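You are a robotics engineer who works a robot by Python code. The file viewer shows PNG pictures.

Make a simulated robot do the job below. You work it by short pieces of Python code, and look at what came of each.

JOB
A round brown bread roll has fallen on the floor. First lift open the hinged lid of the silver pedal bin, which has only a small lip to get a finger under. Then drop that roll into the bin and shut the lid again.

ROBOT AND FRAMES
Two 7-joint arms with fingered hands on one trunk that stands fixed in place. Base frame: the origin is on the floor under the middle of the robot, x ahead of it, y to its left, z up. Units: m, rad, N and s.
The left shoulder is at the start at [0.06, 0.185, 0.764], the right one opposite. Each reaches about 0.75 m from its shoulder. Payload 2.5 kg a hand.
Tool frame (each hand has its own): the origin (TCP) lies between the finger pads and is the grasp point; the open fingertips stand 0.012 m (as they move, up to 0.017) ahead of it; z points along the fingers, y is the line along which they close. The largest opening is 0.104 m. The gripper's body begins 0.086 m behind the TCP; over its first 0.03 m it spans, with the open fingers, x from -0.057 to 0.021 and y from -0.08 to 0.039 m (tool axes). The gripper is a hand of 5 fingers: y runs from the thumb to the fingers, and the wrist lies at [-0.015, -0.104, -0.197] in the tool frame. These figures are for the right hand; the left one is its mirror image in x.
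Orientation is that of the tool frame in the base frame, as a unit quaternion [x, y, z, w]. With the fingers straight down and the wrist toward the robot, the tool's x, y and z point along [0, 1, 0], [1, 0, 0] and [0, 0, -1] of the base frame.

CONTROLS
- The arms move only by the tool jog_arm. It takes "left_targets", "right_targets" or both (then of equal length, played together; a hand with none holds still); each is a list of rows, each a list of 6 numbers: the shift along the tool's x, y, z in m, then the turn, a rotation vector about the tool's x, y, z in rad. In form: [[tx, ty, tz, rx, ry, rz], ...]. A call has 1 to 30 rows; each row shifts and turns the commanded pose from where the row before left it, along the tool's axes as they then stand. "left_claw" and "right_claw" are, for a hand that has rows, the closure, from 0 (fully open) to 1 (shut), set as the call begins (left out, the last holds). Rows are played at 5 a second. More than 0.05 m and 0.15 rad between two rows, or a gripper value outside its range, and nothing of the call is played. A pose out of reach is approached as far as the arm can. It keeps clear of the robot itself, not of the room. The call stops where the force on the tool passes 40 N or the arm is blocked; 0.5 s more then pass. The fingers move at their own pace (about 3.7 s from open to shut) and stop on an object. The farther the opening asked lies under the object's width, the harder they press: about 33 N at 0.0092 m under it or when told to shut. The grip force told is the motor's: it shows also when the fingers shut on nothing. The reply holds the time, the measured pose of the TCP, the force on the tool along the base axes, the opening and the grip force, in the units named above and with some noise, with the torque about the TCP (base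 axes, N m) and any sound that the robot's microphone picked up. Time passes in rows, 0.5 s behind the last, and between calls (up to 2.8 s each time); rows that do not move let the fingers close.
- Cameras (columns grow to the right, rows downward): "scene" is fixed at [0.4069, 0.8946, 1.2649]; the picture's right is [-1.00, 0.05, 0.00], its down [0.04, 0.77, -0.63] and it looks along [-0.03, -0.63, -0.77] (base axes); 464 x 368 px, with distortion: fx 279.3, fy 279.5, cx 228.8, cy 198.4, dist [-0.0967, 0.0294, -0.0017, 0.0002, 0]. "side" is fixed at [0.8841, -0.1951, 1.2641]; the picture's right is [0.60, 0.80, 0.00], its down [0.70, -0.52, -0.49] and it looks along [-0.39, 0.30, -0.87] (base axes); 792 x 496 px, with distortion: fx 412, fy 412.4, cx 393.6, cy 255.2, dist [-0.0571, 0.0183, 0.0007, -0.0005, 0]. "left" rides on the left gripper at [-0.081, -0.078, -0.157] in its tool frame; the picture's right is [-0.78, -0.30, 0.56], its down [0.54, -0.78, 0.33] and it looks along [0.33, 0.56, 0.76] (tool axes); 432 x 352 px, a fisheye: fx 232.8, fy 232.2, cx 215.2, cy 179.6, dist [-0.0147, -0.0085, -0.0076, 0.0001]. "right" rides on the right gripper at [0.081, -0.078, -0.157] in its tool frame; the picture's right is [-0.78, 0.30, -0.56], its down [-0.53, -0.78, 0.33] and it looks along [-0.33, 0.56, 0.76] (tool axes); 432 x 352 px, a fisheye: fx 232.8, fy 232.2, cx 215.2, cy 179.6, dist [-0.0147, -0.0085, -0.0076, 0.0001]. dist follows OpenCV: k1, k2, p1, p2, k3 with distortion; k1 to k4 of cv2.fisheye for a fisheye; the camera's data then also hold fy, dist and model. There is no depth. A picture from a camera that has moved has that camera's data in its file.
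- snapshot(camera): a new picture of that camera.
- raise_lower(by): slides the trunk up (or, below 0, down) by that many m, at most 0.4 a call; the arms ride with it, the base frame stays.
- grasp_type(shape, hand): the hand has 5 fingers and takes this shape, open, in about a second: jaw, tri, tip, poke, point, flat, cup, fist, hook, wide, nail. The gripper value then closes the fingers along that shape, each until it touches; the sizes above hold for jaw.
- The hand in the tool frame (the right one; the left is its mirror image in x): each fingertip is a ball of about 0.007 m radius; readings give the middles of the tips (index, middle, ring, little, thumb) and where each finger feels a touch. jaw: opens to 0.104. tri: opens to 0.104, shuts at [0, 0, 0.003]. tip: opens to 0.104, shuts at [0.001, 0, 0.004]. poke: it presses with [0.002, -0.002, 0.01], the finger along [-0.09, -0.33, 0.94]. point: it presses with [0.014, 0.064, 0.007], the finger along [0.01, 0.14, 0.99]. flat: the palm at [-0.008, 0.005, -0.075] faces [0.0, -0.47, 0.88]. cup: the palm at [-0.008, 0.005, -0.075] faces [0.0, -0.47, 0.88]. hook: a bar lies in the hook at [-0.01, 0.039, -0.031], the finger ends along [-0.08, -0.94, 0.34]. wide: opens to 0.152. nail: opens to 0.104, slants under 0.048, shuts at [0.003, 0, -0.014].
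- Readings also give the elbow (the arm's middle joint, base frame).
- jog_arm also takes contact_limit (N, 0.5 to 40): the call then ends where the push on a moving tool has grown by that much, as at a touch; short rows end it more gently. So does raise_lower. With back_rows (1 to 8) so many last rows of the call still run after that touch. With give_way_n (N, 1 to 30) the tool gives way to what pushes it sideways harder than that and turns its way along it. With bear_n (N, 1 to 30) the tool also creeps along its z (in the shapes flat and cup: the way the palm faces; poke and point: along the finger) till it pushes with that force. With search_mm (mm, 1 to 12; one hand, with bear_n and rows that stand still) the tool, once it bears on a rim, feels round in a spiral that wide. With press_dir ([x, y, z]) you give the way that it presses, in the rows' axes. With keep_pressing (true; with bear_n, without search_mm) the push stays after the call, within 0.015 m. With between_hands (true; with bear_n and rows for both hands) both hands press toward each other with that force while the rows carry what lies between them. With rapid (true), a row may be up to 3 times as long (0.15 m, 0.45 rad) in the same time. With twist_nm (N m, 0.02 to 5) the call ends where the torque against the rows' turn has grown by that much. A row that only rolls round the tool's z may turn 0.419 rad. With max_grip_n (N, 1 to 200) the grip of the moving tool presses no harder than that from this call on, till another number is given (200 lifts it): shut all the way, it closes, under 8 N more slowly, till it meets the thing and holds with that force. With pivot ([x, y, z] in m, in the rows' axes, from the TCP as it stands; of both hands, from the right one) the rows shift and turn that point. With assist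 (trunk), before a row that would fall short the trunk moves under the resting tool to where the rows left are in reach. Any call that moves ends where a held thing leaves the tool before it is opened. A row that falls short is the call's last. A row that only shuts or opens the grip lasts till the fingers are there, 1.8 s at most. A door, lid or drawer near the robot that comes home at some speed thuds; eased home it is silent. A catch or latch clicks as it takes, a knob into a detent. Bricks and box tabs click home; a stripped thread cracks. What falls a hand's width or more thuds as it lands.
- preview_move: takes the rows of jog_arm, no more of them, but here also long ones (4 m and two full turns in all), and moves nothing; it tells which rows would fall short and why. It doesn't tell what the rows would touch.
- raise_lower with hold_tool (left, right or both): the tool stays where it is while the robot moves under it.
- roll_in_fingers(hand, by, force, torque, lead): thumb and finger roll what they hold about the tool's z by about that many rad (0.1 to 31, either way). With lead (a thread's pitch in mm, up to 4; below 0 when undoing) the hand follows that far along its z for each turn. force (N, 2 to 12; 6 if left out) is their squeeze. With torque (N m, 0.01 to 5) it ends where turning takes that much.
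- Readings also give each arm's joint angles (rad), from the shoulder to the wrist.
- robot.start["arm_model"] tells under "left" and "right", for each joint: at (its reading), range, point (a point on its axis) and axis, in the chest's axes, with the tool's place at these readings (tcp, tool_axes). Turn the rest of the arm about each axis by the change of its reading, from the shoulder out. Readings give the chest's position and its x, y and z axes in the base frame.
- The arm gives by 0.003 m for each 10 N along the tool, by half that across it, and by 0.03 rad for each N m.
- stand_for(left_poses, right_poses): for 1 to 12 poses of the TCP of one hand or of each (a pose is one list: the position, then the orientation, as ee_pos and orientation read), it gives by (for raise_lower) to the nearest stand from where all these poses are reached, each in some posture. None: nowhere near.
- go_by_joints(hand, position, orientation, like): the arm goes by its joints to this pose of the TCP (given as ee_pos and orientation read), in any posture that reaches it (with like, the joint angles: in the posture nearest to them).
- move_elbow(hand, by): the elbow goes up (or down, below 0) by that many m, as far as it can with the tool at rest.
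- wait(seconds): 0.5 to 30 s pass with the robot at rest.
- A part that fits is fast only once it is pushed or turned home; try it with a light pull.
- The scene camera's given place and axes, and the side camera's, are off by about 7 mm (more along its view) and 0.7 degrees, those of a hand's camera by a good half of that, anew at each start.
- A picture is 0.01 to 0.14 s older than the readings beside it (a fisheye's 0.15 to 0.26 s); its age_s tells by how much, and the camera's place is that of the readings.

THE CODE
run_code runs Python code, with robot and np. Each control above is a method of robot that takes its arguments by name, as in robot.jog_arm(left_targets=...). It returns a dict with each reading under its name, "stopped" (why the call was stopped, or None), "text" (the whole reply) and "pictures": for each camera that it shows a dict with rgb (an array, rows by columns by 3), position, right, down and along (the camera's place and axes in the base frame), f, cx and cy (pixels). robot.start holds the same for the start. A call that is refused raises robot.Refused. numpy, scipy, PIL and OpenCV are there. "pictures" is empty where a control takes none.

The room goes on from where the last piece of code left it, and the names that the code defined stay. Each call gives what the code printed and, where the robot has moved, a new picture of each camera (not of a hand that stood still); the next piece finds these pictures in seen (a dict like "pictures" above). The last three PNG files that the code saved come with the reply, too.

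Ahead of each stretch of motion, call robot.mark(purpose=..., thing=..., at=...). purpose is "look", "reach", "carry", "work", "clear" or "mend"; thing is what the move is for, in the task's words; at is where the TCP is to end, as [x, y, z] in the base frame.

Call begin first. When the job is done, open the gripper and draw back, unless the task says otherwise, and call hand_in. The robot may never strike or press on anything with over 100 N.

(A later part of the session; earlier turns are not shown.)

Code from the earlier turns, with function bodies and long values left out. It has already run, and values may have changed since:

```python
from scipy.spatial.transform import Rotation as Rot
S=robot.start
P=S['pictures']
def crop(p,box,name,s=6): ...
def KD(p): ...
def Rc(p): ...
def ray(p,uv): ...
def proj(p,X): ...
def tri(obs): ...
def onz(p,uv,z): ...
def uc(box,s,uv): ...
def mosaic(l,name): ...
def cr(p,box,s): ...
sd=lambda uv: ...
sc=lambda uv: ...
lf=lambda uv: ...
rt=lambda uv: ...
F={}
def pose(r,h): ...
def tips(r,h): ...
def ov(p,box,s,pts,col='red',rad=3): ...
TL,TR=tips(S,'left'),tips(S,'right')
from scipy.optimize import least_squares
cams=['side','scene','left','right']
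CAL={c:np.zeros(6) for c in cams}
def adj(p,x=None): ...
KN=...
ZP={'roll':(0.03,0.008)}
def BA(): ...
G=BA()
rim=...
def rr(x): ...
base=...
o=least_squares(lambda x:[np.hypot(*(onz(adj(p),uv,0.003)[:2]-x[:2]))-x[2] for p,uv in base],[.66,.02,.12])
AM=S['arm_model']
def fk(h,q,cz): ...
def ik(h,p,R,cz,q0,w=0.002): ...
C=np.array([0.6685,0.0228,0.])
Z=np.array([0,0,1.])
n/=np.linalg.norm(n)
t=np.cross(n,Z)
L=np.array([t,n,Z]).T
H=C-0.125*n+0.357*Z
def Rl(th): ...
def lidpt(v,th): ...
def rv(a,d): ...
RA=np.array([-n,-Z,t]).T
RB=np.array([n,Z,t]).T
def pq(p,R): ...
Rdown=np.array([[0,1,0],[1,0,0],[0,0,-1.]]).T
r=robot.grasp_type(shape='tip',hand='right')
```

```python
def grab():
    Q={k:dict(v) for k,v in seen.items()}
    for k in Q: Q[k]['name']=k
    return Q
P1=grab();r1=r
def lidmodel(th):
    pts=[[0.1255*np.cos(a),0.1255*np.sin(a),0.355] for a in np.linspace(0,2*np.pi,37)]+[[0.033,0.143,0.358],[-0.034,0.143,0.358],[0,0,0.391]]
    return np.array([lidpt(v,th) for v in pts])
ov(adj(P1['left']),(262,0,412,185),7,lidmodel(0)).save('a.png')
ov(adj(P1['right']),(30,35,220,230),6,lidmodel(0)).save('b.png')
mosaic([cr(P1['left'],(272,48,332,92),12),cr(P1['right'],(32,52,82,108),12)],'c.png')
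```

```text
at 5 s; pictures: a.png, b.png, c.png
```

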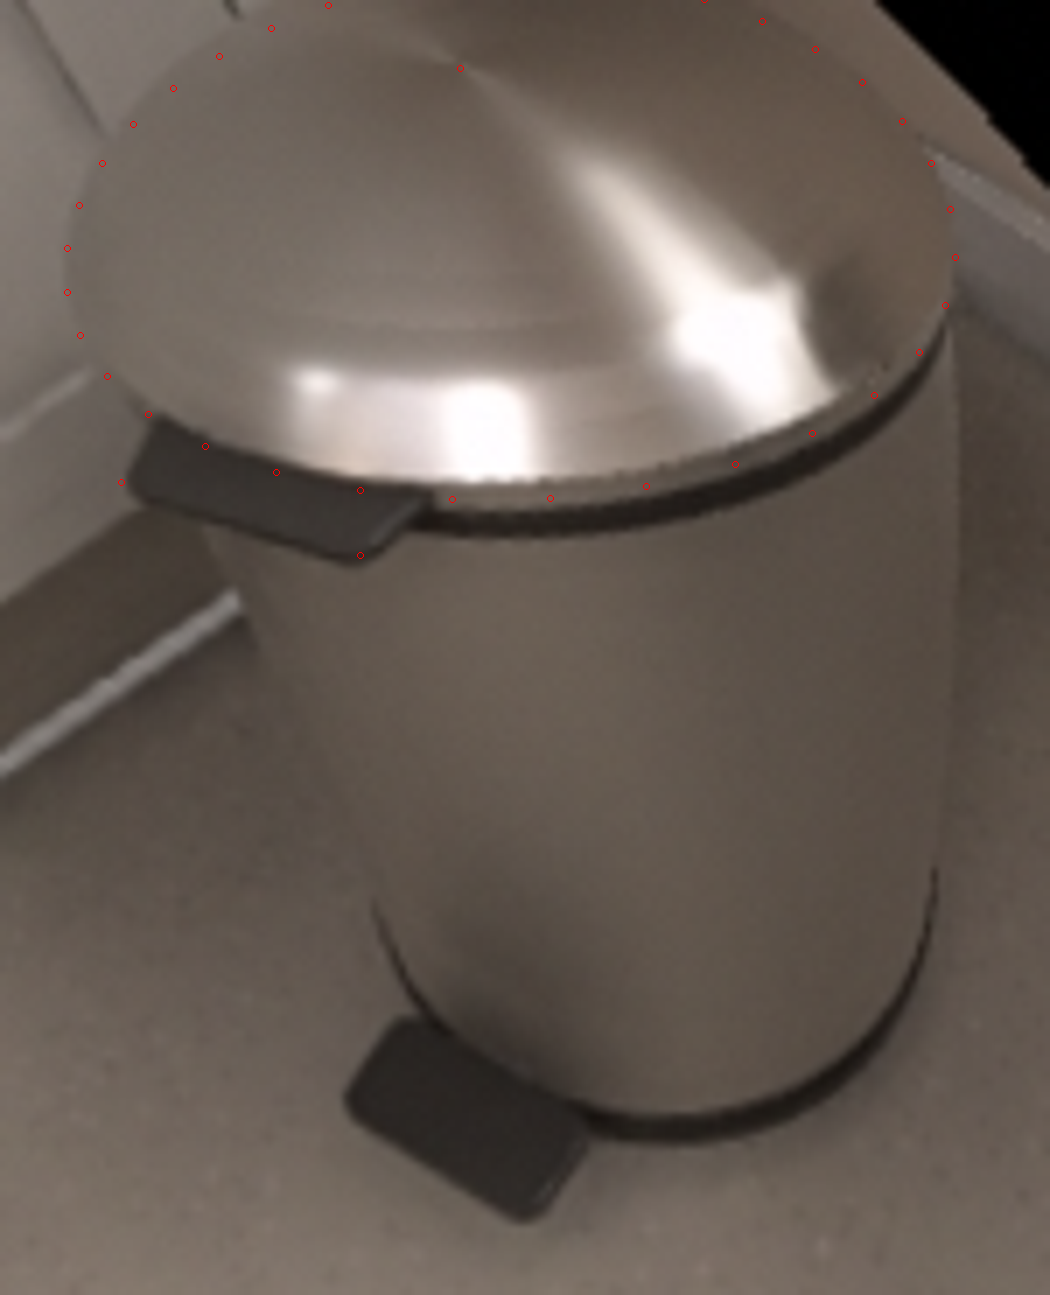

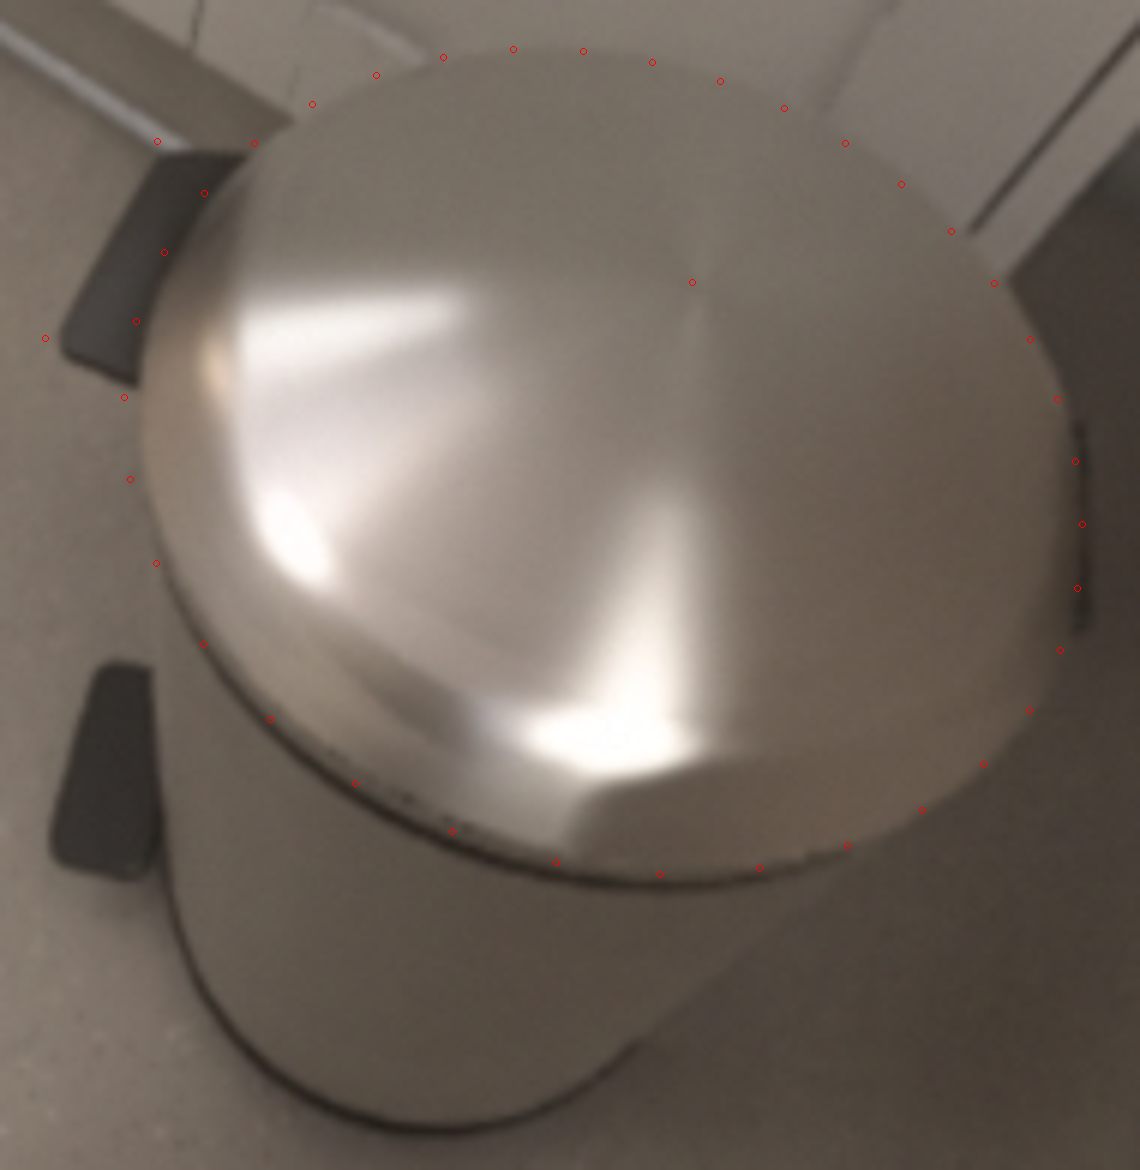

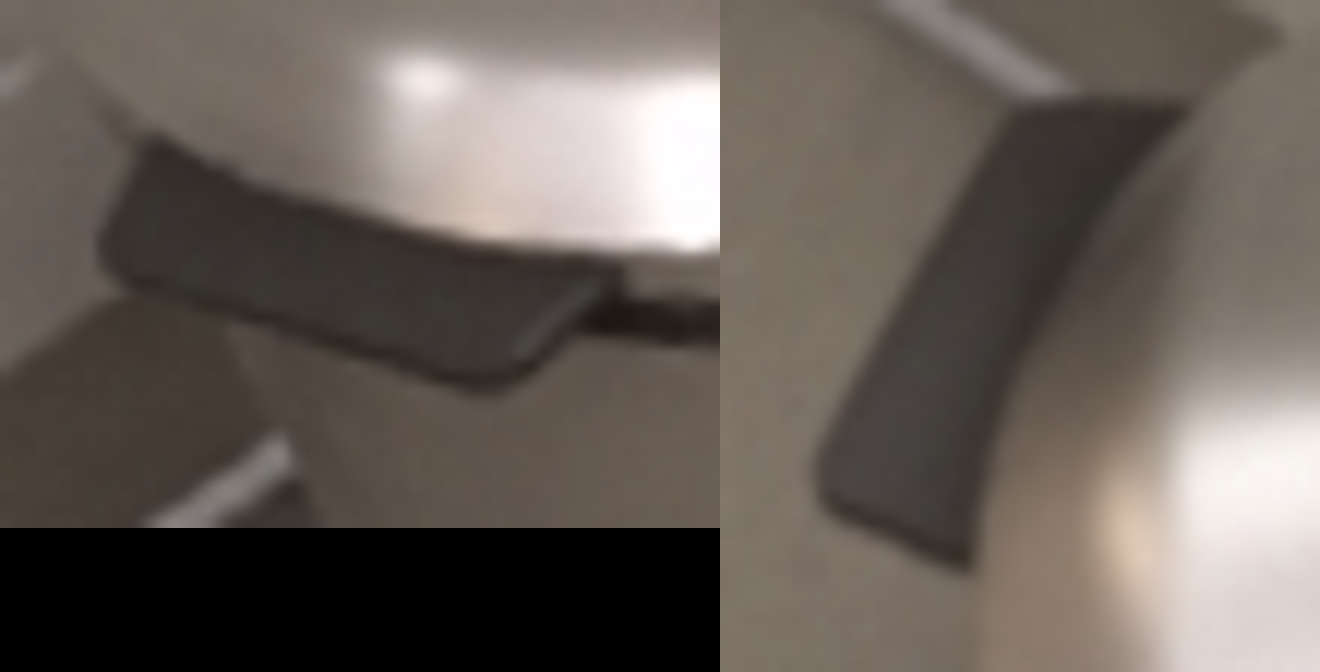

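```python
F['lipA']+=[(P1['left'],uc((272,48),12,(96,262))),(P1['right'],uc((32,52),12,(1013-720,101)))]
F['lipB']+=[(P1['left'],uc((272,48),12,(497,385))),(P1['right'],uc((32,52),12,(812-720,492)))]
F['apex']+=[(P1['left'],uc((262,0),7,(465,68))),(P1['right'],uc((30,35),6,(701,285)))]
F['pedA']+=[(P1['left'],uc((262,0),7,(342,1104))),(P1['right'],uc((30,35),6,(100,660)))]
F['pedB']+=[(P1['left'],uc((262,0),7,(528,1226))),(P1['right'],uc((30,35),6,(48,860)))]
G=BA()
for k in G: print(k,(G[k]-C)@L)
def slerp(R0,R1,s): return Rot.from_rotvec(s*Rot.from_matrix(R1@R0.T).as_rotvec()).as_matrix()@R0
def rows_of(p0,R0,path):
    out=[]
    for p,R in path:
        out.append([float(v) for v in np.r_[R0.T@(p-p0),Rot.from_matrix(R0.T@R).as_rotvec()]]);p0,R0=p,R
    return out
def ease(N): 
    s=np.arange(1,N+1)/N; return 0.5*s+0.5*(0.5-0.5*np.cos(np.pi*s))
def bez(ps,s):
    ps=[np.array(p,float) for p in ps]
    while len(ps)>1: ps=[a+(b-a)*s for a,b in zip(ps,ps[1:])]
    return ps[0]
def sim(h,path,r,every=3):
    q=np.array(r[h+'_joint angles']);cz=r['chest position'][2]
    for i,(p,R) in enumerate(path):
        q,e=ik(h,p,R,cz,q);pts=fk(h,q,cz)[2]
        if i%every==0 or i==len(path)-1: print(i,np.round(p,3),np.round(q,2),round(e,3),'el',np.round(pts[3],3),'wr',np.round(pts[5],3))
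def binclear(X):
    X=np.atleast_2d(X);d=np.hypot(*(X[:,:2]-C[:2]).T)-0.126;dz=X[:,2]-0.385
    return np.where((d>0)&(dz>0),np.hypot(d,dz),np.maximum(d,dz)).min()
p0,R0=pose(r,'right')
pe=lidpt([-0.075,0.135,0.359],0)
w=Rot.from_matrix(R0.T@RA).as_rotvec();print(w,np.linalg.norm(w))
path=[(bez([p0,p0+[-0.03,0.09,0.0],pe-0.05*t+[0,-0.02,0.02],pe],s),slerp(R0,RA,s)) for s in ease(28)]
sim('right',path,r)
HP=np.array([[0,.065,.01],[0,-.068,.01],[0,0,.01],[.024,.06,-.04],[-.058,.04,-.04],[-.058,-.03,-.12],[.1,-.078,-.157],[.024,-.05,-.08]])
print([round(binclear(p+HP@R.T),3) for p,R in path])
rows=rows_of(p0,R0,path);print(np.linalg.norm(np.array(rows)[:,3:],axis=1).max())
print(robot.preview_move(right_targets=rows)['text'])
```

```text
side [-0.0013 -0.0024 -0.0106 -0.0045 -0.0027 -0.0024]
scene [-0.0011  0.0004  0.0051  0.0076 -0.0088 -0.0023]
left [ 0.0007 -0.0004  0.0013 -0.0009 -0.0014  0.0024]
right [ 0.0018 -0.002  -0.0008 -0.      0.0036  0.0007]
apex [0.6704 0.0216 0.3901] [0.0018 0.0012 0.0019] [array([ 0.5, -0.4]), array([ 0. , -0.2]), array([ 0.1, -0. ]), array([0.8, 0.4]), array([-0.6, -0. ]), array([-0.1,  0.3])]
lipA [0.6434 0.167  0.3555] [0.0017 0.0012 0.0019] [array([ 0.2, -0.1]), array([-0.5,  0.3]), array([0.4, 0.1]), array([-0.1,  0.5]), array([0.1, 0.1]), array([ 0.1, -0.4])]
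lipB [0.5833 0.1405 0.3549] [0.0015 0.0012 0.002 ] [array([-0.1,  0.5]), array([0.1, 0.3]), array([-0.2, -0. ]), array([0.4, 0. ]), array([ 0.5, -0. ]), array([-0.5, -0.4])]
hingeA [ 0.7478 -0.0766  0.3628] [0.0023 0.0017 0.0035] [array([-0.1,  0. ]), array([-0. , -0.1]), array([-0.1, -0. ])]
hingeB [ 0.685  -0.1044  0.3604] [0.0021 0.0017 0.0036] [array([-0.2, -0. ]), array([-0.1,  0.2]), array([ 0. , -0.2])]
pedA [0.6433 0.1975 0.0432] [0.0028 0.0017 0.0051] [array([-0.6, -0.3]), array([ 0.2, -0. ]), array([ 0.3, -0.3]), array([-0.2,  0.1]), array([-0.3,  0.4])]
pedB [0.5611 0.1629 0.0378] [0.0022 0.0015 0.0048] [array([0.2, 0. ]), array([-0.2, -0. ]), array([ 0.5, -0.1]), array([ 0.1, -0. ]), array([-0.2,  0.1])]
roll [0.2463 0.6031 0.0234] [0.0027 0.0032 0.006 ] [array([0.1, 0.1]), array([ 0.3, -0.3]), array([-0.2, -0. ])]
estop [0.1666 0.0456 0.2288] [0.0027 0.002  0.0051] [array([-0.4,  0.1]), array([-0., -0.]), array([-0.4, -0.2])]
13.152670095467254
apex [ 0.0013 -0.0019  0.3901]
lipA [0.033  0.1426 0.3555]
lipB [-0.0328  0.1416  0.3549]
hingeA [ 0.0344 -0.1224  0.3628]
hingeB [-0.0342 -0.1236  0.3604]
pedA [0.0447 0.1708 0.0432]
pedB [-0.0445  0.1708  0.0378]
roll [-0.1633  0.6988  0.0234]
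estop [-0.4536  0.2161  0.2288]
[0.4076 2.0063 1.9995] 2.8617133403238113
0 [ 0.516 -0.098  0.453] [ 1.55  0.36 -0.75  1.52  0.88 -1.98  0.8 ] 0.0 el [ 0.319 -0.268  0.467] wr [ 0.413 -0.116  0.651]
3 [ 0.51  -0.078  0.451] [ 1.53  0.33 -0.73  1.54  0.89 -2.01  1.04] 0.0 el [ 0.321 -0.261  0.461] wr [ 0.41  -0.11   0.648]
6 [ 0.505 -0.05   0.446] [ 1.48  0.31 -0.71  1.59  0.91 -2.01  1.38] 0.0 el [ 0.322 -0.256  0.45 ] wr [ 0.403 -0.102  0.638]
9 [ 0.502 -0.018  0.435] [ 1.38  0.26 -0.65  1.67  0.87 -2.01  1.76] 0.0 el [ 0.324 -0.243  0.424] wr [ 0.394 -0.091  0.617]
12 [0.503 0.015 0.419] [ 1.24  0.17 -0.61  1.77  0.76 -1.99  2.14] 0.0 el [ 0.32  -0.221  0.387] wr [ 0.383 -0.073  0.586]
15 [0.508 0.047 0.402] [ 1.09  0.07 -0.6   1.84  0.59 -1.93  2.51] 0.0 el [ 0.309 -0.194  0.348] wr [ 0.371 -0.05   0.55 ]
18 [0.516 0.074 0.385] [ 0.96 -0.04 -0.62  1.85  0.39 -1.84  2.83] 0.0 el [ 0.291 -0.164  0.316] wr [ 0.361 -0.02   0.516]
21 [0.527 0.095 0.372] [ 0.8  -0.23 -0.57  1.81  0.1  -1.75  3.  ] 0.0 el [ 0.259 -0.114  0.288] wr [0.357 0.01  0.489]
24 [0.538 0.109 0.364] [ 0.63 -0.4  -0.45  1.78 -0.12 -1.61  3.  ] 0.021 el [ 0.221 -0.072  0.27 ] wr [0.361 0.016 0.466]
27 [0.547 0.118 0.359] [ 0.55 -0.4  -0.37  1.79 -0.08 -1.48  3.  ] 0.06 el [ 0.207 -0.074  0.258] wr [ 0.37  -0.004  0.442]
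[np.float64(0.063), np.float64(0.061), np.float64(0.059), np.float64(0.056), np.float64(0.053), np.float64(0.048), np.float64(0.043), np.float64(0.037), np.float64(0.03), np.float64(0.023), np.float64(0.015), np.float64(0.006), np.float64(0.003), np.float64(0.003), np.float64(0.003), np.float64(0.003), np.float64(0.004), np.float64(0.005), np.float64(0.007), np.float64(0.009), np.float64(0.011), np.float64(0.013), np.float64(0.016), np.float64(0.018), np.float64(0.019), np.float64(0.021), np.float64(0.023), np.float64(0.024)]
0.13120458266115465
right hand would fall short: row 23, 24, 25, 26, 27, 28 (row 23: the arm would meet the robot's body; short by 0.004 m and 0.052 rad; another posture of the arm reaches the last pose; with assist the robot looks for a place from which the rows are in reach)
right fingertips at the last pose, as now bent (base frame): [[0.549, 0.118, 0.302], [0.5, 0.108, 0.364], [0.488, 0.12, 0.367], [0.48, 0.13, 0.369], [0.548, 0.118, 0.419]]
at 5 s; pictures: scene, side
```

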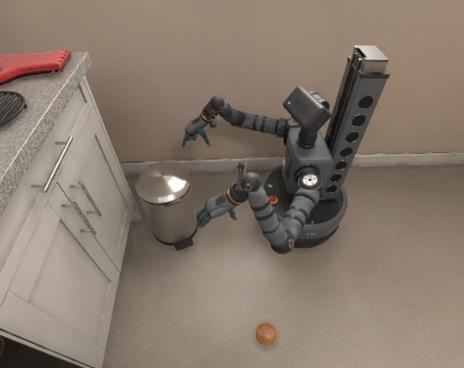

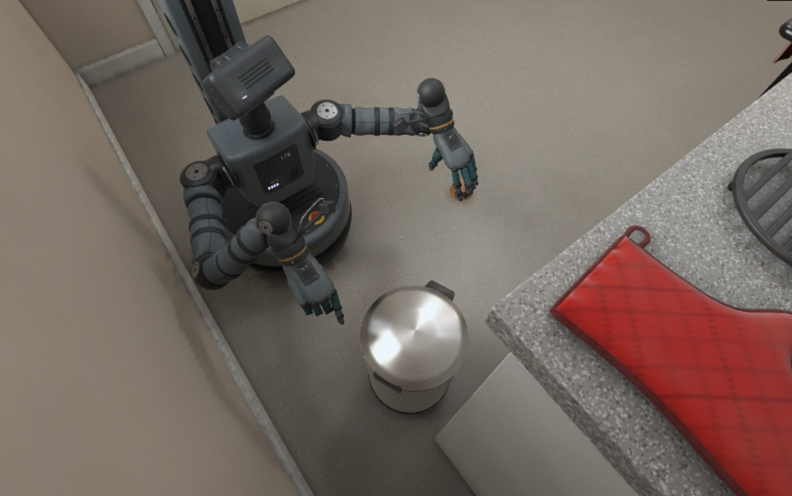

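```python
C=np.array([0.6693,0.0222,0.]);H=C-0.125*n+0.355*Z
def lidmodel(th):
    pts=[[0.1255*np.cos(a),0.1255*np.sin(a),0.354] for a in np.linspace(0,2*np.pi,37)]+[[0.033,0.143,0.355],[-0.033,0.143,0.355],[0,0,0.390]]
    return np.array([lidpt(v,th) for v in pts])
def Rarc(th):
    s=th/100
    return rv(Z,-5-15*s**2)@Rl(th*0.9)@RA
Re=Rarc(0);pe=lidpt([-0.065,0.139,0.358],0)
w=Rot.from_matrix(R0.T@Re).as_rotvec();w2=w*(1-2*np.pi/np.linalg.norm(w));print(w2)
path=[(bez([p0,p0+[-0.04,0.08,0.0],pe-0.06*t+[0,-0.01,0.02],pe],s),R0@Rot.from_rotvec(w2*s).as_matrix()) for s in ease(30)]
sim('right',path,r)
print([float(round(binclear(p+HP@R.T),3)) for p,R in path])
rows=rows_of(p0,R0,path);print(np.linalg.norm(np.array(rows)[:,3:],axis=1).max())
print(robot.preview_move(right_targets=rows)['text'])
full=path[2::3]+[(lidpt([-0.02,0.134,0.37],th),Rarc(th)) for th in range(0,116,10)]
sim('right',full,r,1)
print(robot.preview_move(right_targets=rows_of(p0,R0,full))['text'])
```

```text
[-0.3743 -2.3651 -2.3573]
0 [ 0.516 -0.099  0.453] [ 1.57  0.36 -0.79  1.53  0.88 -1.98  0.71] 0.0 el [ 0.319 -0.267  0.471] wr [ 0.411 -0.11   0.651]
3 [ 0.509 -0.082  0.452] [ 1.6   0.31 -0.87  1.55  0.87 -1.97  0.58] 0.0 el [ 0.322 -0.254  0.479] wr [ 0.399 -0.077  0.647]
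6 [ 0.502 -0.057  0.447] [ 1.64  0.25 -0.98  1.58  0.86 -1.95  0.4 ] 0.0 el [ 0.325 -0.237  0.487] wr [ 0.383 -0.036  0.635]
9 [ 0.498 -0.028  0.437] [ 1.67  0.17 -1.11  1.61  0.84 -1.91  0.19] 0.0 el [ 0.328 -0.215  0.494] wr [0.364 0.009 0.613]
12 [0.498 0.006 0.424] [ 1.69  0.1  -1.25  1.63  0.82 -1.83 -0.06] 0.0 el [ 0.329 -0.193  0.498] wr [0.345 0.048 0.581]
15 [0.503 0.039 0.408] [ 1.71  0.03 -1.4   1.65  0.79 -1.73 -0.33] 0.0 el [ 0.328 -0.175  0.499] wr [0.331 0.077 0.545]
18 [0.512 0.069 0.391] [ 1.73 -0.01 -1.53  1.65  0.77 -1.59 -0.63] 0.0 el [ 0.327 -0.164  0.501] wr [0.325 0.091 0.511]
21 [0.524 0.093 0.377] [ 1.74 -0.02 -1.64  1.64  0.77 -1.45 -0.93] 0.0 el [ 0.327 -0.161  0.503] wr [0.329 0.094 0.486]
24 [0.537 0.11  0.367] [ 1.76 -0.01 -1.72  1.61  0.79 -1.3  -1.22] 0.0 el [ 0.326 -0.163  0.507] wr [0.34  0.089 0.471]
27 [0.549 0.121 0.361] [ 1.79  0.   -1.78  1.58  0.83 -1.19 -1.48] 0.0 el [ 0.325 -0.167  0.512] wr [0.354 0.083 0.464]
29 [0.555 0.125 0.358] [ 1.8   0.01 -1.81  1.56  0.85 -1.13 -1.62] 0.0 el [ 0.325 -0.169  0.515] wr [0.363 0.079 0.462]
[0.063, 0.061, 0.06, 0.058, 0.056, 0.054, 0.051, 0.047, 0.042, 0.036, 0.029, 0.022, 0.014, 0.011, 0.017, 0.022, 0.028, 0.031, 0.028, 0.027, 0.026, 0.026, 0.025, 0.025, 0.025, 0.024, 0.024, 0.023, 0.023, 0.023]
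0.14381095766971372
every row is in reach
right fingertips at the last pose, as now bent (base frame): [[0.558, 0.125, 0.301], [0.508, 0.119, 0.363], [0.497, 0.132, 0.366], [0.49, 0.143, 0.368], [0.556, 0.125, 0.418]]
0 [ 0.511 -0.088  0.452] [ 1.59  0.33 -0.84  1.54  0.87 -1.98  0.63] 0.0 el [ 0.321 -0.259  0.476] wr [ 0.404 -0.089  0.649]
1 [ 0.504 -0.066  0.449] [ 1.63  0.27 -0.94  1.57  0.87 -1.96  0.47] 0.0 el [ 0.324 -0.243  0.485] wr [ 0.389 -0.051  0.64 ]
2 [ 0.499 -0.038  0.441] [ 1.66  0.2  -1.06  1.6   0.85 -1.93  0.26] 0.0 el [ 0.327 -0.222  0.492] wr [ 0.371 -0.006  0.622]
3 [ 0.498 -0.006  0.429] [ 1.69  0.12 -1.2   1.63  0.83 -1.86  0.03] 0.0 el [ 0.328 -0.2    0.497] wr [0.351 0.036 0.593]
4 [0.501 0.028 0.413] [ 1.71  0.05 -1.35  1.64  0.8  -1.77 -0.24] 0.0 el [ 0.328 -0.18   0.499] wr [0.335 0.069 0.557]
5 [0.509 0.06  0.397] [ 1.72  0.   -1.49  1.65  0.78 -1.64 -0.53] 0.0 el [ 0.328 -0.167  0.5  ] wr [0.326 0.088 0.522]
6 [0.52  0.086 0.382] [ 1.74 -0.02 -1.6   1.64  0.77 -1.5  -0.83] 0.0 el [ 0.327 -0.162  0.502] wr [0.326 0.094 0.493]
7 [0.533 0.105 0.37 ] [ 1.76 -0.01 -1.7   1.62  0.78 -1.35 -1.13] 0.0 el [ 0.326 -0.162  0.506] wr [0.336 0.091 0.475]
8 [0.545 0.118 0.362] [ 1.78 -0.   -1.76  1.59  0.81 -1.22 -1.4 ] 0.0 el [ 0.326 -0.166  0.51 ] wr [0.35  0.085 0.465]
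9 [0.555 0.125 0.358] [ 1.8   0.01 -1.81  1.56  0.85 -1.13 -1.62] 0.0 el [ 0.325 -0.169  0.515] wr [0.363 0.079 0.462]
10 [0.599 0.138 0.37 ] [ 1.78 -0.07 -1.79  1.29  0.93 -1.03 -1.8 ] 0.0 el [ 0.324 -0.148  0.509] wr [0.406 0.092 0.474]
11 [0.601 0.132 0.415] [ 1.82  0.01 -1.68  1.31  1.03 -0.99 -1.82] 0.0 el [ 0.323 -0.169  0.523] wr [0.414 0.07  0.52 ]
12 [0.607 0.119 0.458] [ 1.85  0.09 -1.58  1.3   1.14 -0.96 -1.86] 0.0 el [ 0.321 -0.189  0.533] wr [0.424 0.043 0.562]
13 [0.615 0.099 0.497] [ 1.87  0.16 -1.48  1.28  1.25 -0.93 -1.9 ] 0.0 el [ 0.318 -0.209  0.538] wr [0.436 0.01  0.597]
14 [0.626 0.073 0.533] [ 1.87  0.23 -1.39  1.23  1.36 -0.91 -1.95] 0.0 el [ 0.315 -0.227  0.54 ] wr [ 0.449 -0.027  0.626]
15 [0.639 0.042 0.563] [ 1.86  0.28 -1.3   1.16  1.46 -0.89 -2.  ] 0.0 el [ 0.313 -0.243  0.539] wr [ 0.463 -0.067  0.648]
16 [0.654 0.007 0.587] [ 1.84  0.33 -1.21  1.09  1.55 -0.88 -2.05] 0.0 el [ 0.31  -0.257  0.535] wr [ 0.478 -0.11   0.66 ]
17 [ 0.671 -0.032  0.604] [ 1.81  0.38 -1.13  1.    1.64 -0.85 -2.09] 0.0 el [ 0.309 -0.268  0.528] wr [ 0.492 -0.153  0.664]
18 [ 0.688 -0.073  0.613] [ 1.78  0.41 -1.05  0.91  1.72 -0.83 -2.14] 0.0 el [ 0.308 -0.277  0.52 ] wr [ 0.506 -0.195  0.659]
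19 [ 0.705 -0.115  0.614] [ 1.73  0.43 -0.97  0.82  1.8  -0.79 -2.2 ] 0.0 el [ 0.308 -0.284  0.51 ] wr [ 0.519 -0.235  0.645]
20 [ 0.723 -0.156  0.607] [ 1.68  0.44 -0.87  0.72  1.88 -0.75 -2.27] 0.0 el [ 0.308 -0.288  0.498] wr [ 0.531 -0.27   0.623]
21 [ 0.739 -0.195  0.593] [ 1.62  0.44 -0.77  0.62  1.97 -0.7  -2.36] 0.0 el [ 0.31  -0.289  0.484] wr [ 0.542 -0.3    0.592]
every row is in reach
right fingertips at the last pose, as now bent (base frame): [[0.741, -0.139, 0.602], [0.692, -0.201, 0.602], [0.686, -0.207, 0.617], [0.682, -0.211, 0.628], [0.74, -0.254, 0.584]]
at 5 s; pictures: scene, side
```

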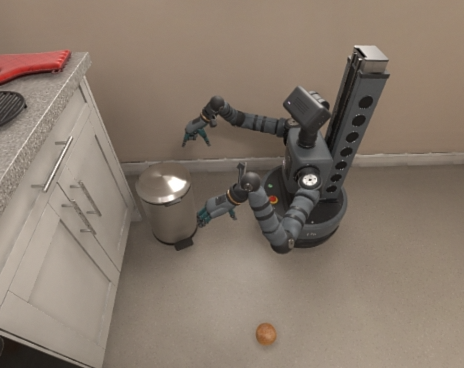

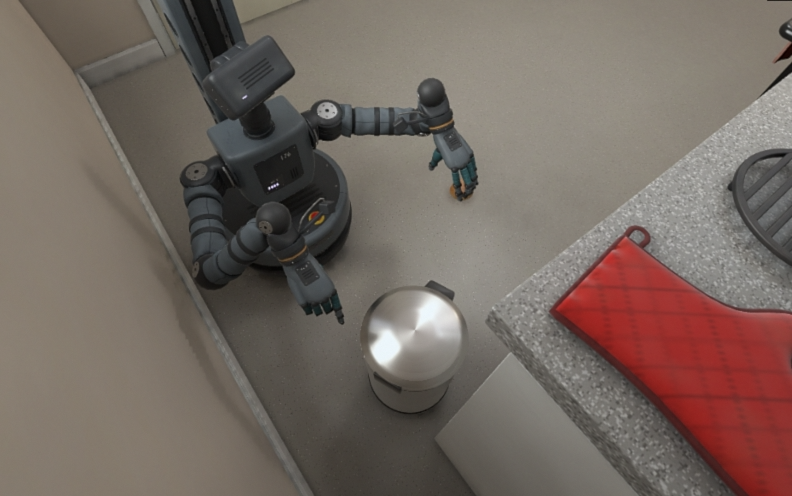

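```python
path=[(bez([p0,p0+[-0.06,0.08,0.0],pe-0.075*t+[0,-0.005,0.02],pe],s),R0@Rot.from_rotvec(w2*s).as_matrix()) for s in ease(30)]
rows=rows_of(p0,R0,path)
pv=robot.preview_move(right_targets=rows)['text'];print(pv)
if pv.startswith('every row'):
    robot.mark(purpose="reach",thing="lip of the pedal bin's lid",at=[float(v) for v in pe])
    r=robot.jog_arm(right_targets=rows,right_claw=0.68)
    print(r['text']);print((tips(r,'right')-C)@L)
    p,R=pose(r,'right');print(p-pe,Rot.from_matrix(R@Re.T).as_rotvec())
```

```text
every row is in reach
right fingertips at the last pose, as now bent (base frame): [[0.558, 0.125, 0.301], [0.508, 0.119, 0.363], [0.497, 0.132, 0.366], [0.49, 0.142, 0.368], [0.556, 0.125, 0.418]]
clock: 12.1
left_ee_pos: [0.4245, 0.3125, 0.4544]
left_orientation: [0.707, 0.707, -0.001, 0.001]
left_force: [1.0, 0.2, 0.0]
left_moment: [-0.03, -0.02, -0.01]
left_width: 0.1038
left_grip_force: 0.1
left_shape: jaw
left_fingertips: [[-0.0062, 0.0579, 0.0031], [0.0118, 0.0595, 0.0034], [0.0278, 0.0607, 0.001], [0.0429, 0.0569, -0.0191], [-0.0003, -0.0592, 0.0019]]
left_joint angles: [1.314, 1.016, -0.36, 1.819, 1.211, -2.019, 0.447]
left_elbow: [0.208, 0.4074, 0.4379]
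right_ee_pos: [0.5528, 0.1242, 0.3586]
right_orientation: [-0.572, 0.415, -0.416, 0.573]
right_force: [0.4, -0.1, 0.7]
right_moment: [0.0, 0.03, 0.02]
right_width: 0.0365
right_grip_force: 0.1
right_shape: tip
right_fingertips: [[0.0014, 0.0235, 0.0044], [-0.009, -0.0048, -0.047], [-0.0255, -0.0067, -0.0561], [-0.0367, -0.0082, -0.0625], [0.0004, -0.025, 0.0033]]
right_joint angles: [1.902, -0.01, -1.915, 1.583, 0.906, -1.051, -1.529]
right_elbow: [0.3181, -0.1629, 0.5419]
right joints allow a turn about the tool's z of: [2.269, -0.698]
trunk travel left (down, up): [-0.014, 0.836]
chest position: [0.0011, 0.0012, 0.4595]
chest axes: [[1.0, 0.0, -0.0037], [0.0, 1.0, -0.0021], [0.0037, 0.0021, 1.0]]
[[-0.0634  0.1375  0.3351]
 [-0.1138  0.1522  0.3633]
 [-0.1214  0.1694  0.3652]
 [-0.1269  0.1811  0.3667]
 [-0.0645  0.1386  0.3836]]
[-0.0026 -0.0008  0.0006] [ 0.0003 -0.002   0.0031]
at 12 s; pictures: scene, right, side
```

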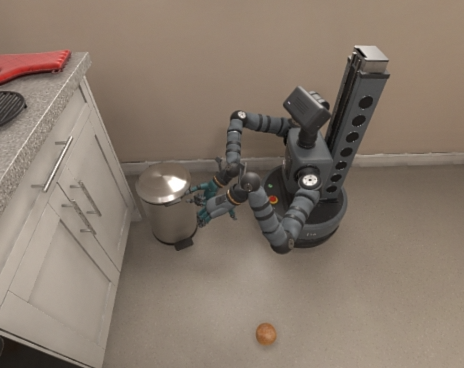

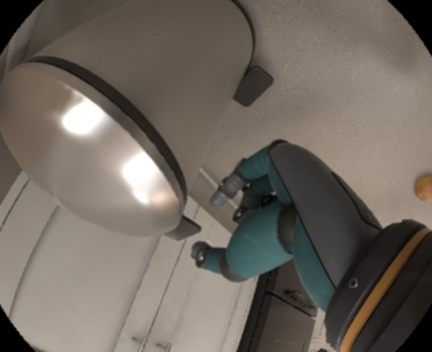

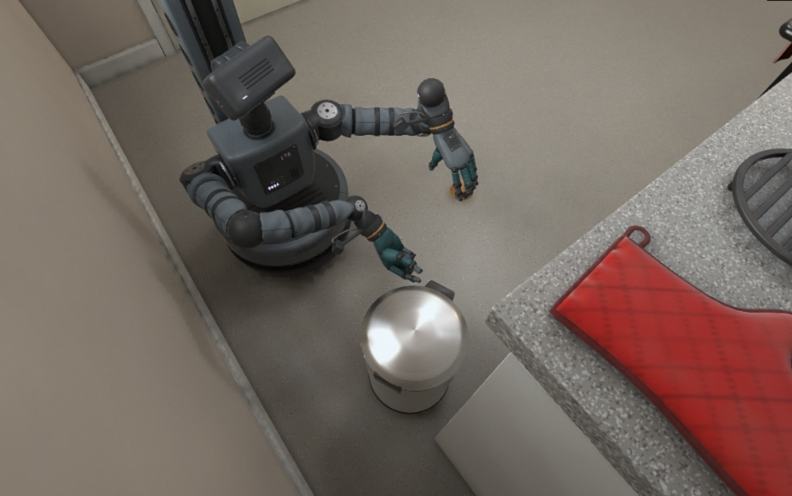

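```python
P2=grab()
def snap(c):
    p=dict(robot.snapshot(camera=c)['pictures'][c]);p['name']=c;return p
P2['left']=snap('left')
T=tips(r,'right')
tgt=np.array([lidpt([-0.016,0.134,0.337],0),lidpt([-0.016,0.134,0.345],0)])
ov(adj(P2['right']),(140,150,280,290),8,np.r_[lidmodel(0),T,tgt]).save('a.png')
ov(adj(P2['left']),(262,20,412,150),7,np.r_[lidmodel(0),T,tgt]).save('b.png')
ov(adj(P2['side']),(360,220,480,320),8,np.r_[lidmodel(0),T]).save('c.png')
```

```text
at 12 s; pictures: a.png, b.png, c.png
```

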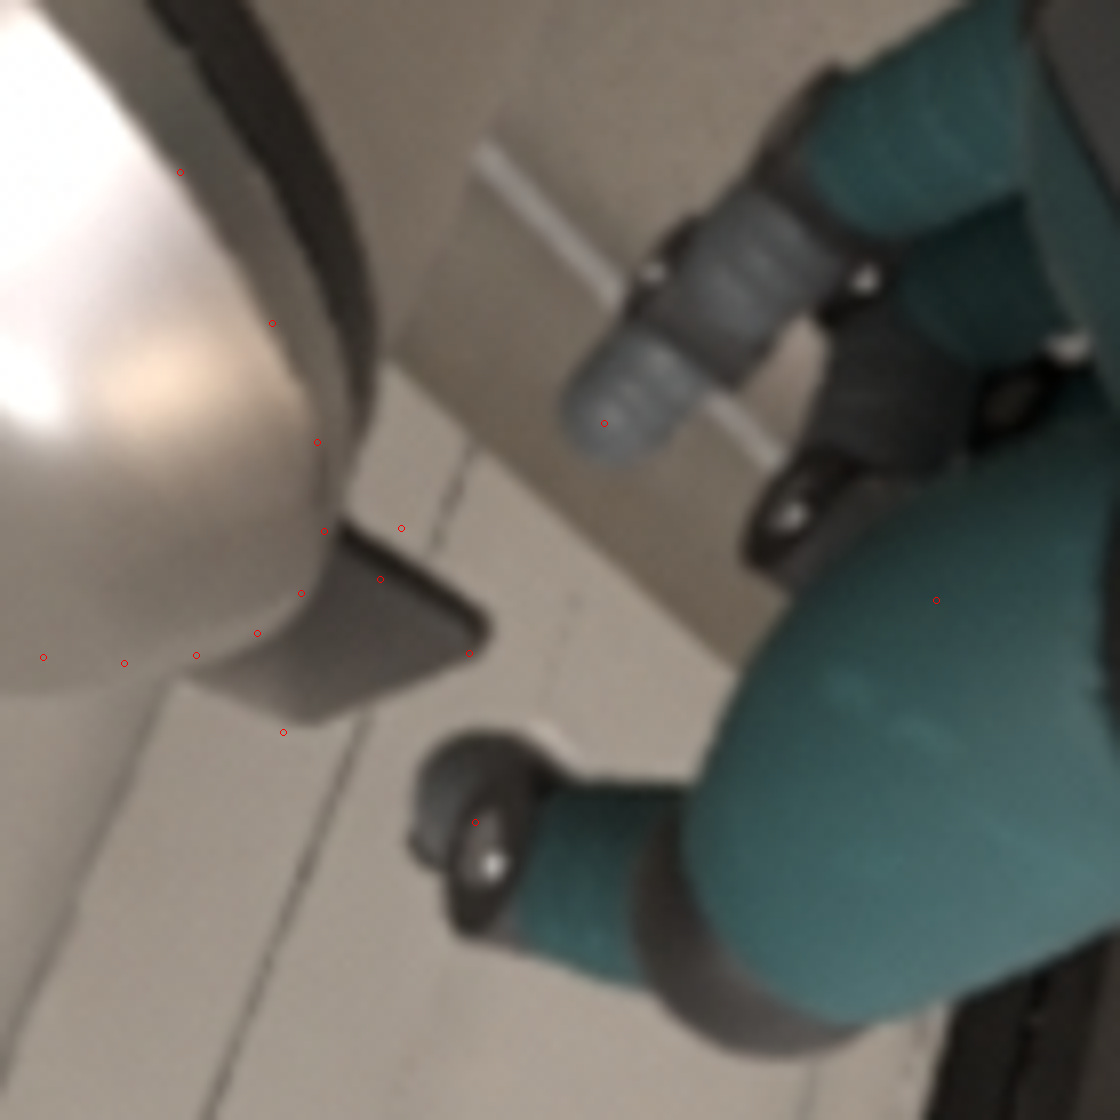

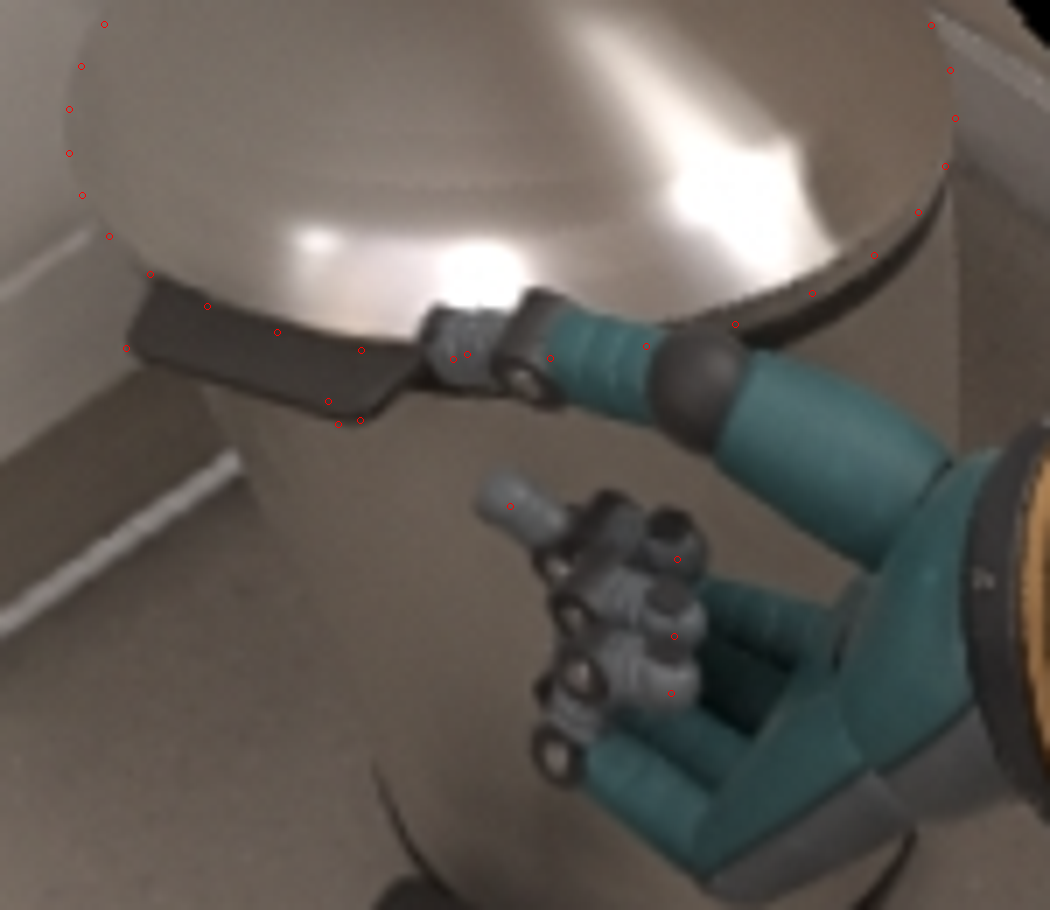

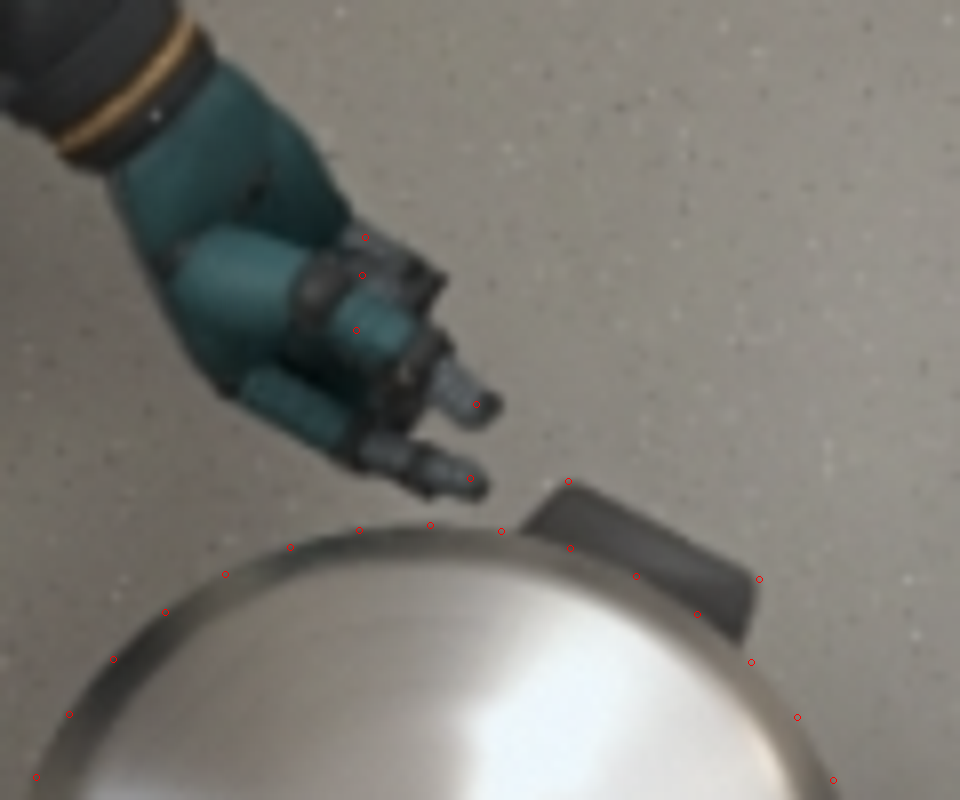

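```python
rt2=lambda uv:(P2['right'],uc((140,150),8,uv))
F['lipA']+=[rt2((300,727))];F['lipB']+=[rt2((494,638))]
KN+=[(*rt2((614,416)),T[0]),(P2['left'],uc((262,20),7,(503,497)),T[0]),(P2['side'],uc((360,220),8,(472,482)),T[0]),(P2['side'],uc((360,220),8,(476,407)),T[4])]
F['roll']+=[(P2['right'],(426.5,188))]
G=BA()
for k in G: print(k,(G[k]-C)@L)
for uv in [(377,340),(468,180),(345,480)]:
    o,d=ray(adj(P2['right']),rt2(uv)[1]);s=-(o-C)[:2]@d[:2]/(d[:2]@d[:2]);X=(o+s*d-C)@L;print(X,np.hypot(*X[:2]))
```

```text
side [-0.0005 -0.0014 -0.0096 -0.0027 -0.0036 -0.0022]
scene [-0.0019  0.0002  0.0039  0.0072 -0.0071 -0.0041]
left [ 0.0008 -0.0003  0.002  -0.0027 -0.0006  0.0043]
right [ 0.0013 -0.0014 -0.0006 -0.0003  0.0018 -0.0002]
apex [0.6695 0.0221 0.389 ] [0.0013 0.0009 0.0014] [array([ 0.4, -0.3]), array([ 0.1, -0.1]), array([ 0.1, -0.2]), array([0.9, 0.4]), array([-0.5, -0.1]), array([-0.2,  0.4])]
lipA [0.6424 0.1675 0.3546] [0.0011 0.0008 0.001 ] [array([0.1, 0. ]), array([-0.4,  0.3]), array([ 0.4, -0.1]), array([0.1, 0.4]), array([0.1, 0.2]), array([ 0.1, -0.3]), array([0.1, 0.1])]
lipB [0.5819 0.1414 0.3537] [0.001  0.0009 0.001 ] [array([-0. ,  0.4]), array([0.2, 0.5]), array([-0.3,  0.1]), array([0.3, 0. ]), array([0.6, 0.5]), array([-0.9, -0.2]), array([-0.6,  0.2])]
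hingeA [ 0.7467 -0.0759  0.3611] [0.0016 0.0012 0.0027] [array([-0.1,  0. ]), array([-0.1, -0.1]), array([-0.1,  0. ])]
hingeB [ 0.6839 -0.1037  0.3588] [0.0015 0.0012 0.0028] [array([-0.2, -0. ]), array([-0.1,  0.1]), array([ 0. , -0.2])]
pedA [0.6415 0.1983 0.0427] [0.0023 0.0015 0.0047] [array([-0.6, -0.4]), array([ 0.2, -0.1]), array([ 0.4, -0.3]), array([-0.2,  0.2]), array([-0.4,  0.4])]
pedB [0.5595 0.1636 0.0372] [0.0018 0.0013 0.0043] [array([ 0.2, -0. ]), array([-0.2, -0.2]), array([ 0.5, -0.2]), array([0.1, 0.1]), array([-0.3,  0. ])]
roll [0.2439 0.604  0.0234] [0.0021 0.0028 0.0035] [array([ 0.1, -0. ]), array([ 0.3, -0.3]), array([-0.1,  0.1]), array([-0.3,  0. ])]
estop [0.165  0.0459 0.2289] [0.0027 0.0019 0.0044] [array([-0.5,  0.1]), array([-0.1, -0. ]), array([-0.4, -0.2])]
16.957828077952545
apex [ 0.0001 -0.0001  0.389 ]
lipA [0.0317 0.1444 0.3546]
lipB [-0.0342  0.1438  0.3537]
hingeA [ 0.0331 -0.1205  0.3611]
hingeB [-0.0356 -0.1217  0.3588]
pedA [0.0428 0.1731 0.0427]
pedB [-0.0462  0.173   0.0372]
roll [-0.1657  0.7014  0.0234]
estop [-0.4554  0.2179  0.2289]
[-0.0268  0.1178  0.3213] 0.12079766914968035
[-0.0287  0.1198  0.2938] 0.12318835059769265
[-0.0295  0.1206  0.3421] 0.12416641883469391
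at 12 s; pictures: none, as the robot has not moved
```

```python
H=C-0.123*n+0.354*Z
def Rarc(th):
    s=th/100
    return rv(Z,-5-13*s**2)@Rl(th*0.98)@RA
def brief(r,h):
    print('\n'.join(l for l in r['text'].split('\n') if not l.startswith(('left' if h=='right' else 'right','chest axes'))))
def go(h,path,**kw):
    global r
    p0,R0=pose(r,h);r=robot.jog_arm(**{h+'_targets':rows_of(p0,R0,path)},**kw);brief(r,h);print('stopped',r['stopped']);return r
p0,R0=pose(r,'right');pe=lidpt([-0.019,0.136,0.357],0)
robot.mark(purpose="reach",thing="lip of the pedal bin's lid",at=[float(v) for v in pe])
go('right',[(p0+(pe-p0)*s,slerp(R0,Rarc(0),s)) for s in np.arange(1,10)/9],contact_limit=4)
print((tips(r,'right')-C)@L)
def arcp(th): return lidpt([-0.019,0.136-0.003*min(1,th/25),0.357+0.0035*min(1,th/5)],th)
if not r['stopped']:
    robot.mark(purpose="work",thing="lift open the pedal bin's lid",at=[float(v) for v in arcp(45)])
    ths=[0.8,2,3.5,5.5,8,11,14.5,18,22,26,30,34,37.5,40.5,43,45]
    go('right',[(arcp(th),Rarc(th)) for th in ths],right_claw=0.82)
```

```text
clock: 14.5
right_ee_pos: [0.5993, 0.1408, 0.3569]
right_orientation: [-0.572, 0.414, -0.416, 0.573]
right_force: [-0.5, 0.4, 0.0]
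right_moment: [-0.01, 0.0, 0.05]
right_width: 0.0365
right_grip_force: 0.0
right_shape: tip
right_fingertips: [[0.0014, 0.0235, 0.0044], [-0.009, -0.0048, -0.047], [-0.0249, -0.0063, -0.0548], [-0.0367, -0.0082, -0.0625], [0.0004, -0.025, 0.0033]]
right_joint angles: [1.679, -0.058, -1.696, 1.292, 0.82, -1.075, -1.84]
right_elbow: [0.327, -0.1507, 0.4872]
right joints allow a turn about the tool's z of: [3.142, -0.698]
trunk travel left (down, up): [-0.014, 0.836]
chest position: [0.0022, 0.0013, 0.4601]
stopped None
[[-0.014   0.1347  0.3334]
 [-0.0645  0.1494  0.3616]
 [-0.0709  0.1659  0.363 ]
 [-0.0776  0.1783  0.3649]
 [-0.0152  0.1359  0.3819]]
clock: 16.9
right_ee_pos: [0.6134, 0.1065, 0.4801]
right_orientation: [-0.45, 0.548, -0.275, 0.649]
right_force: [-0.9, 1.3, -0.8]
right_moment: [0.0, 0.01, 0.04]
right_width: 0.0176
right_grip_force: 0.1
right_shape: tip
right_fingertips: [[0.0002, 0.0187, 0.0051], [-0.0087, -0.0041, -0.0477], [-0.0249, -0.0067, -0.0561], [-0.0357, -0.0092, -0.0633], [0.0005, -0.0168, 0.0035]]
right_touch: [[0.0007, 0.0127, 0.0052], -, -, -, -]
right_joint angles: [1.735, 0.143, -1.335, 1.312, 1.091, -1.018, -1.897]
right_elbow: [0.3255, -0.2008, 0.5064]
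right joints allow a turn about the tool's z of: [2.269, -1.745]
trunk travel left (down, up): [-0.014, 0.836]
chest position: [0.0022, 0.0011, 0.4606]
stopped in row 11 (right hand): the held thing left the tool; the commanded pose is now the measured one
stopped stopped in row 11 (right hand): the held thing left the tool; the commanded pose is now the measured one
at 17 s; pictures: scene, right, side
```

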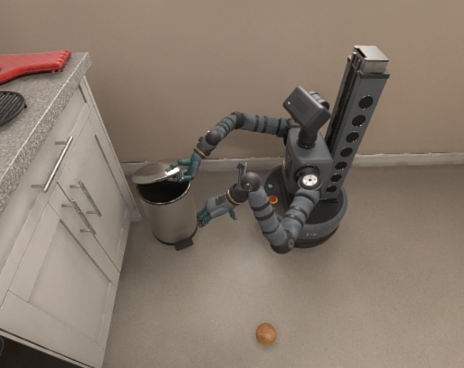

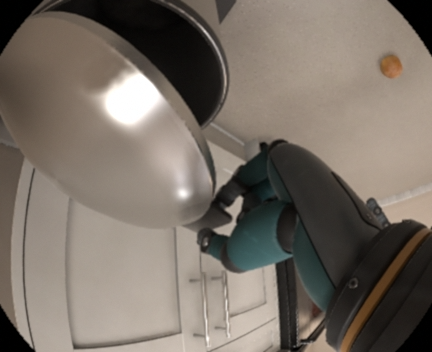

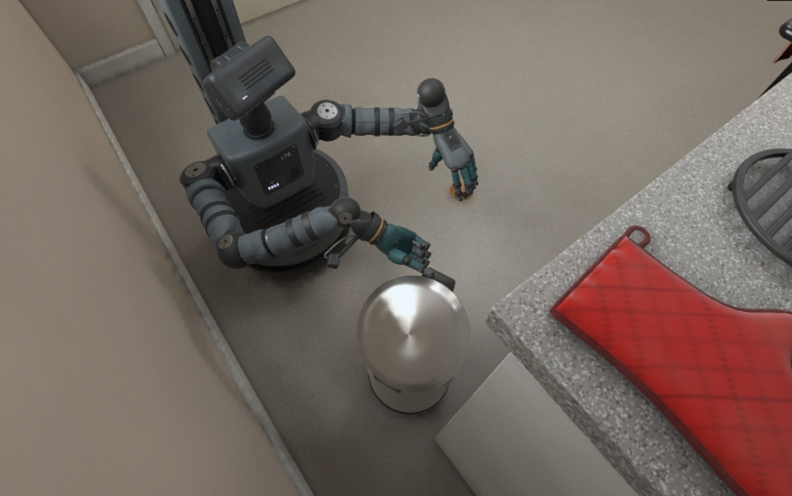

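```python
P3=grab();P3['left']=snap('left')
def curth(r):
    v=(np.array(r['right_ee_pos'])-H)@L;return np.degrees(np.arctan2(v[2],v[1])-np.arctan2(0.0065,0.256))
def inlid(X,th): return ((np.atleast_2d(X)-H)@Rl(th)+H-C)@L
th=curth(r);T=tips(r,'right');print(th,inlid(T,th))
ov(adj(P3['right']),(150,150,290,290),7,np.r_[lidmodel(th),T]).save('a.png')
ov(adj(P3['left']),(262,0,412,185),6,np.r_[lidmodel(0),T,[G['pedA'],G['pedB']]]).save('b.png')
ov(adj(P3['side']),(345,220,485,420),6,np.r_[lidmodel(th),T,[G['hingeA'],G['hingeB']]]).save('c.png')
```

```text
28.0983593910969 [[-0.0128  0.1317  0.3421]
 [-0.0654  0.1461  0.3623]
 [-0.0722  0.1631  0.3644]
 [-0.0784  0.1746  0.3665]
 [-0.0161  0.1319  0.3774]]
at 17 s; pictures: a.png, b.png, c.png
```

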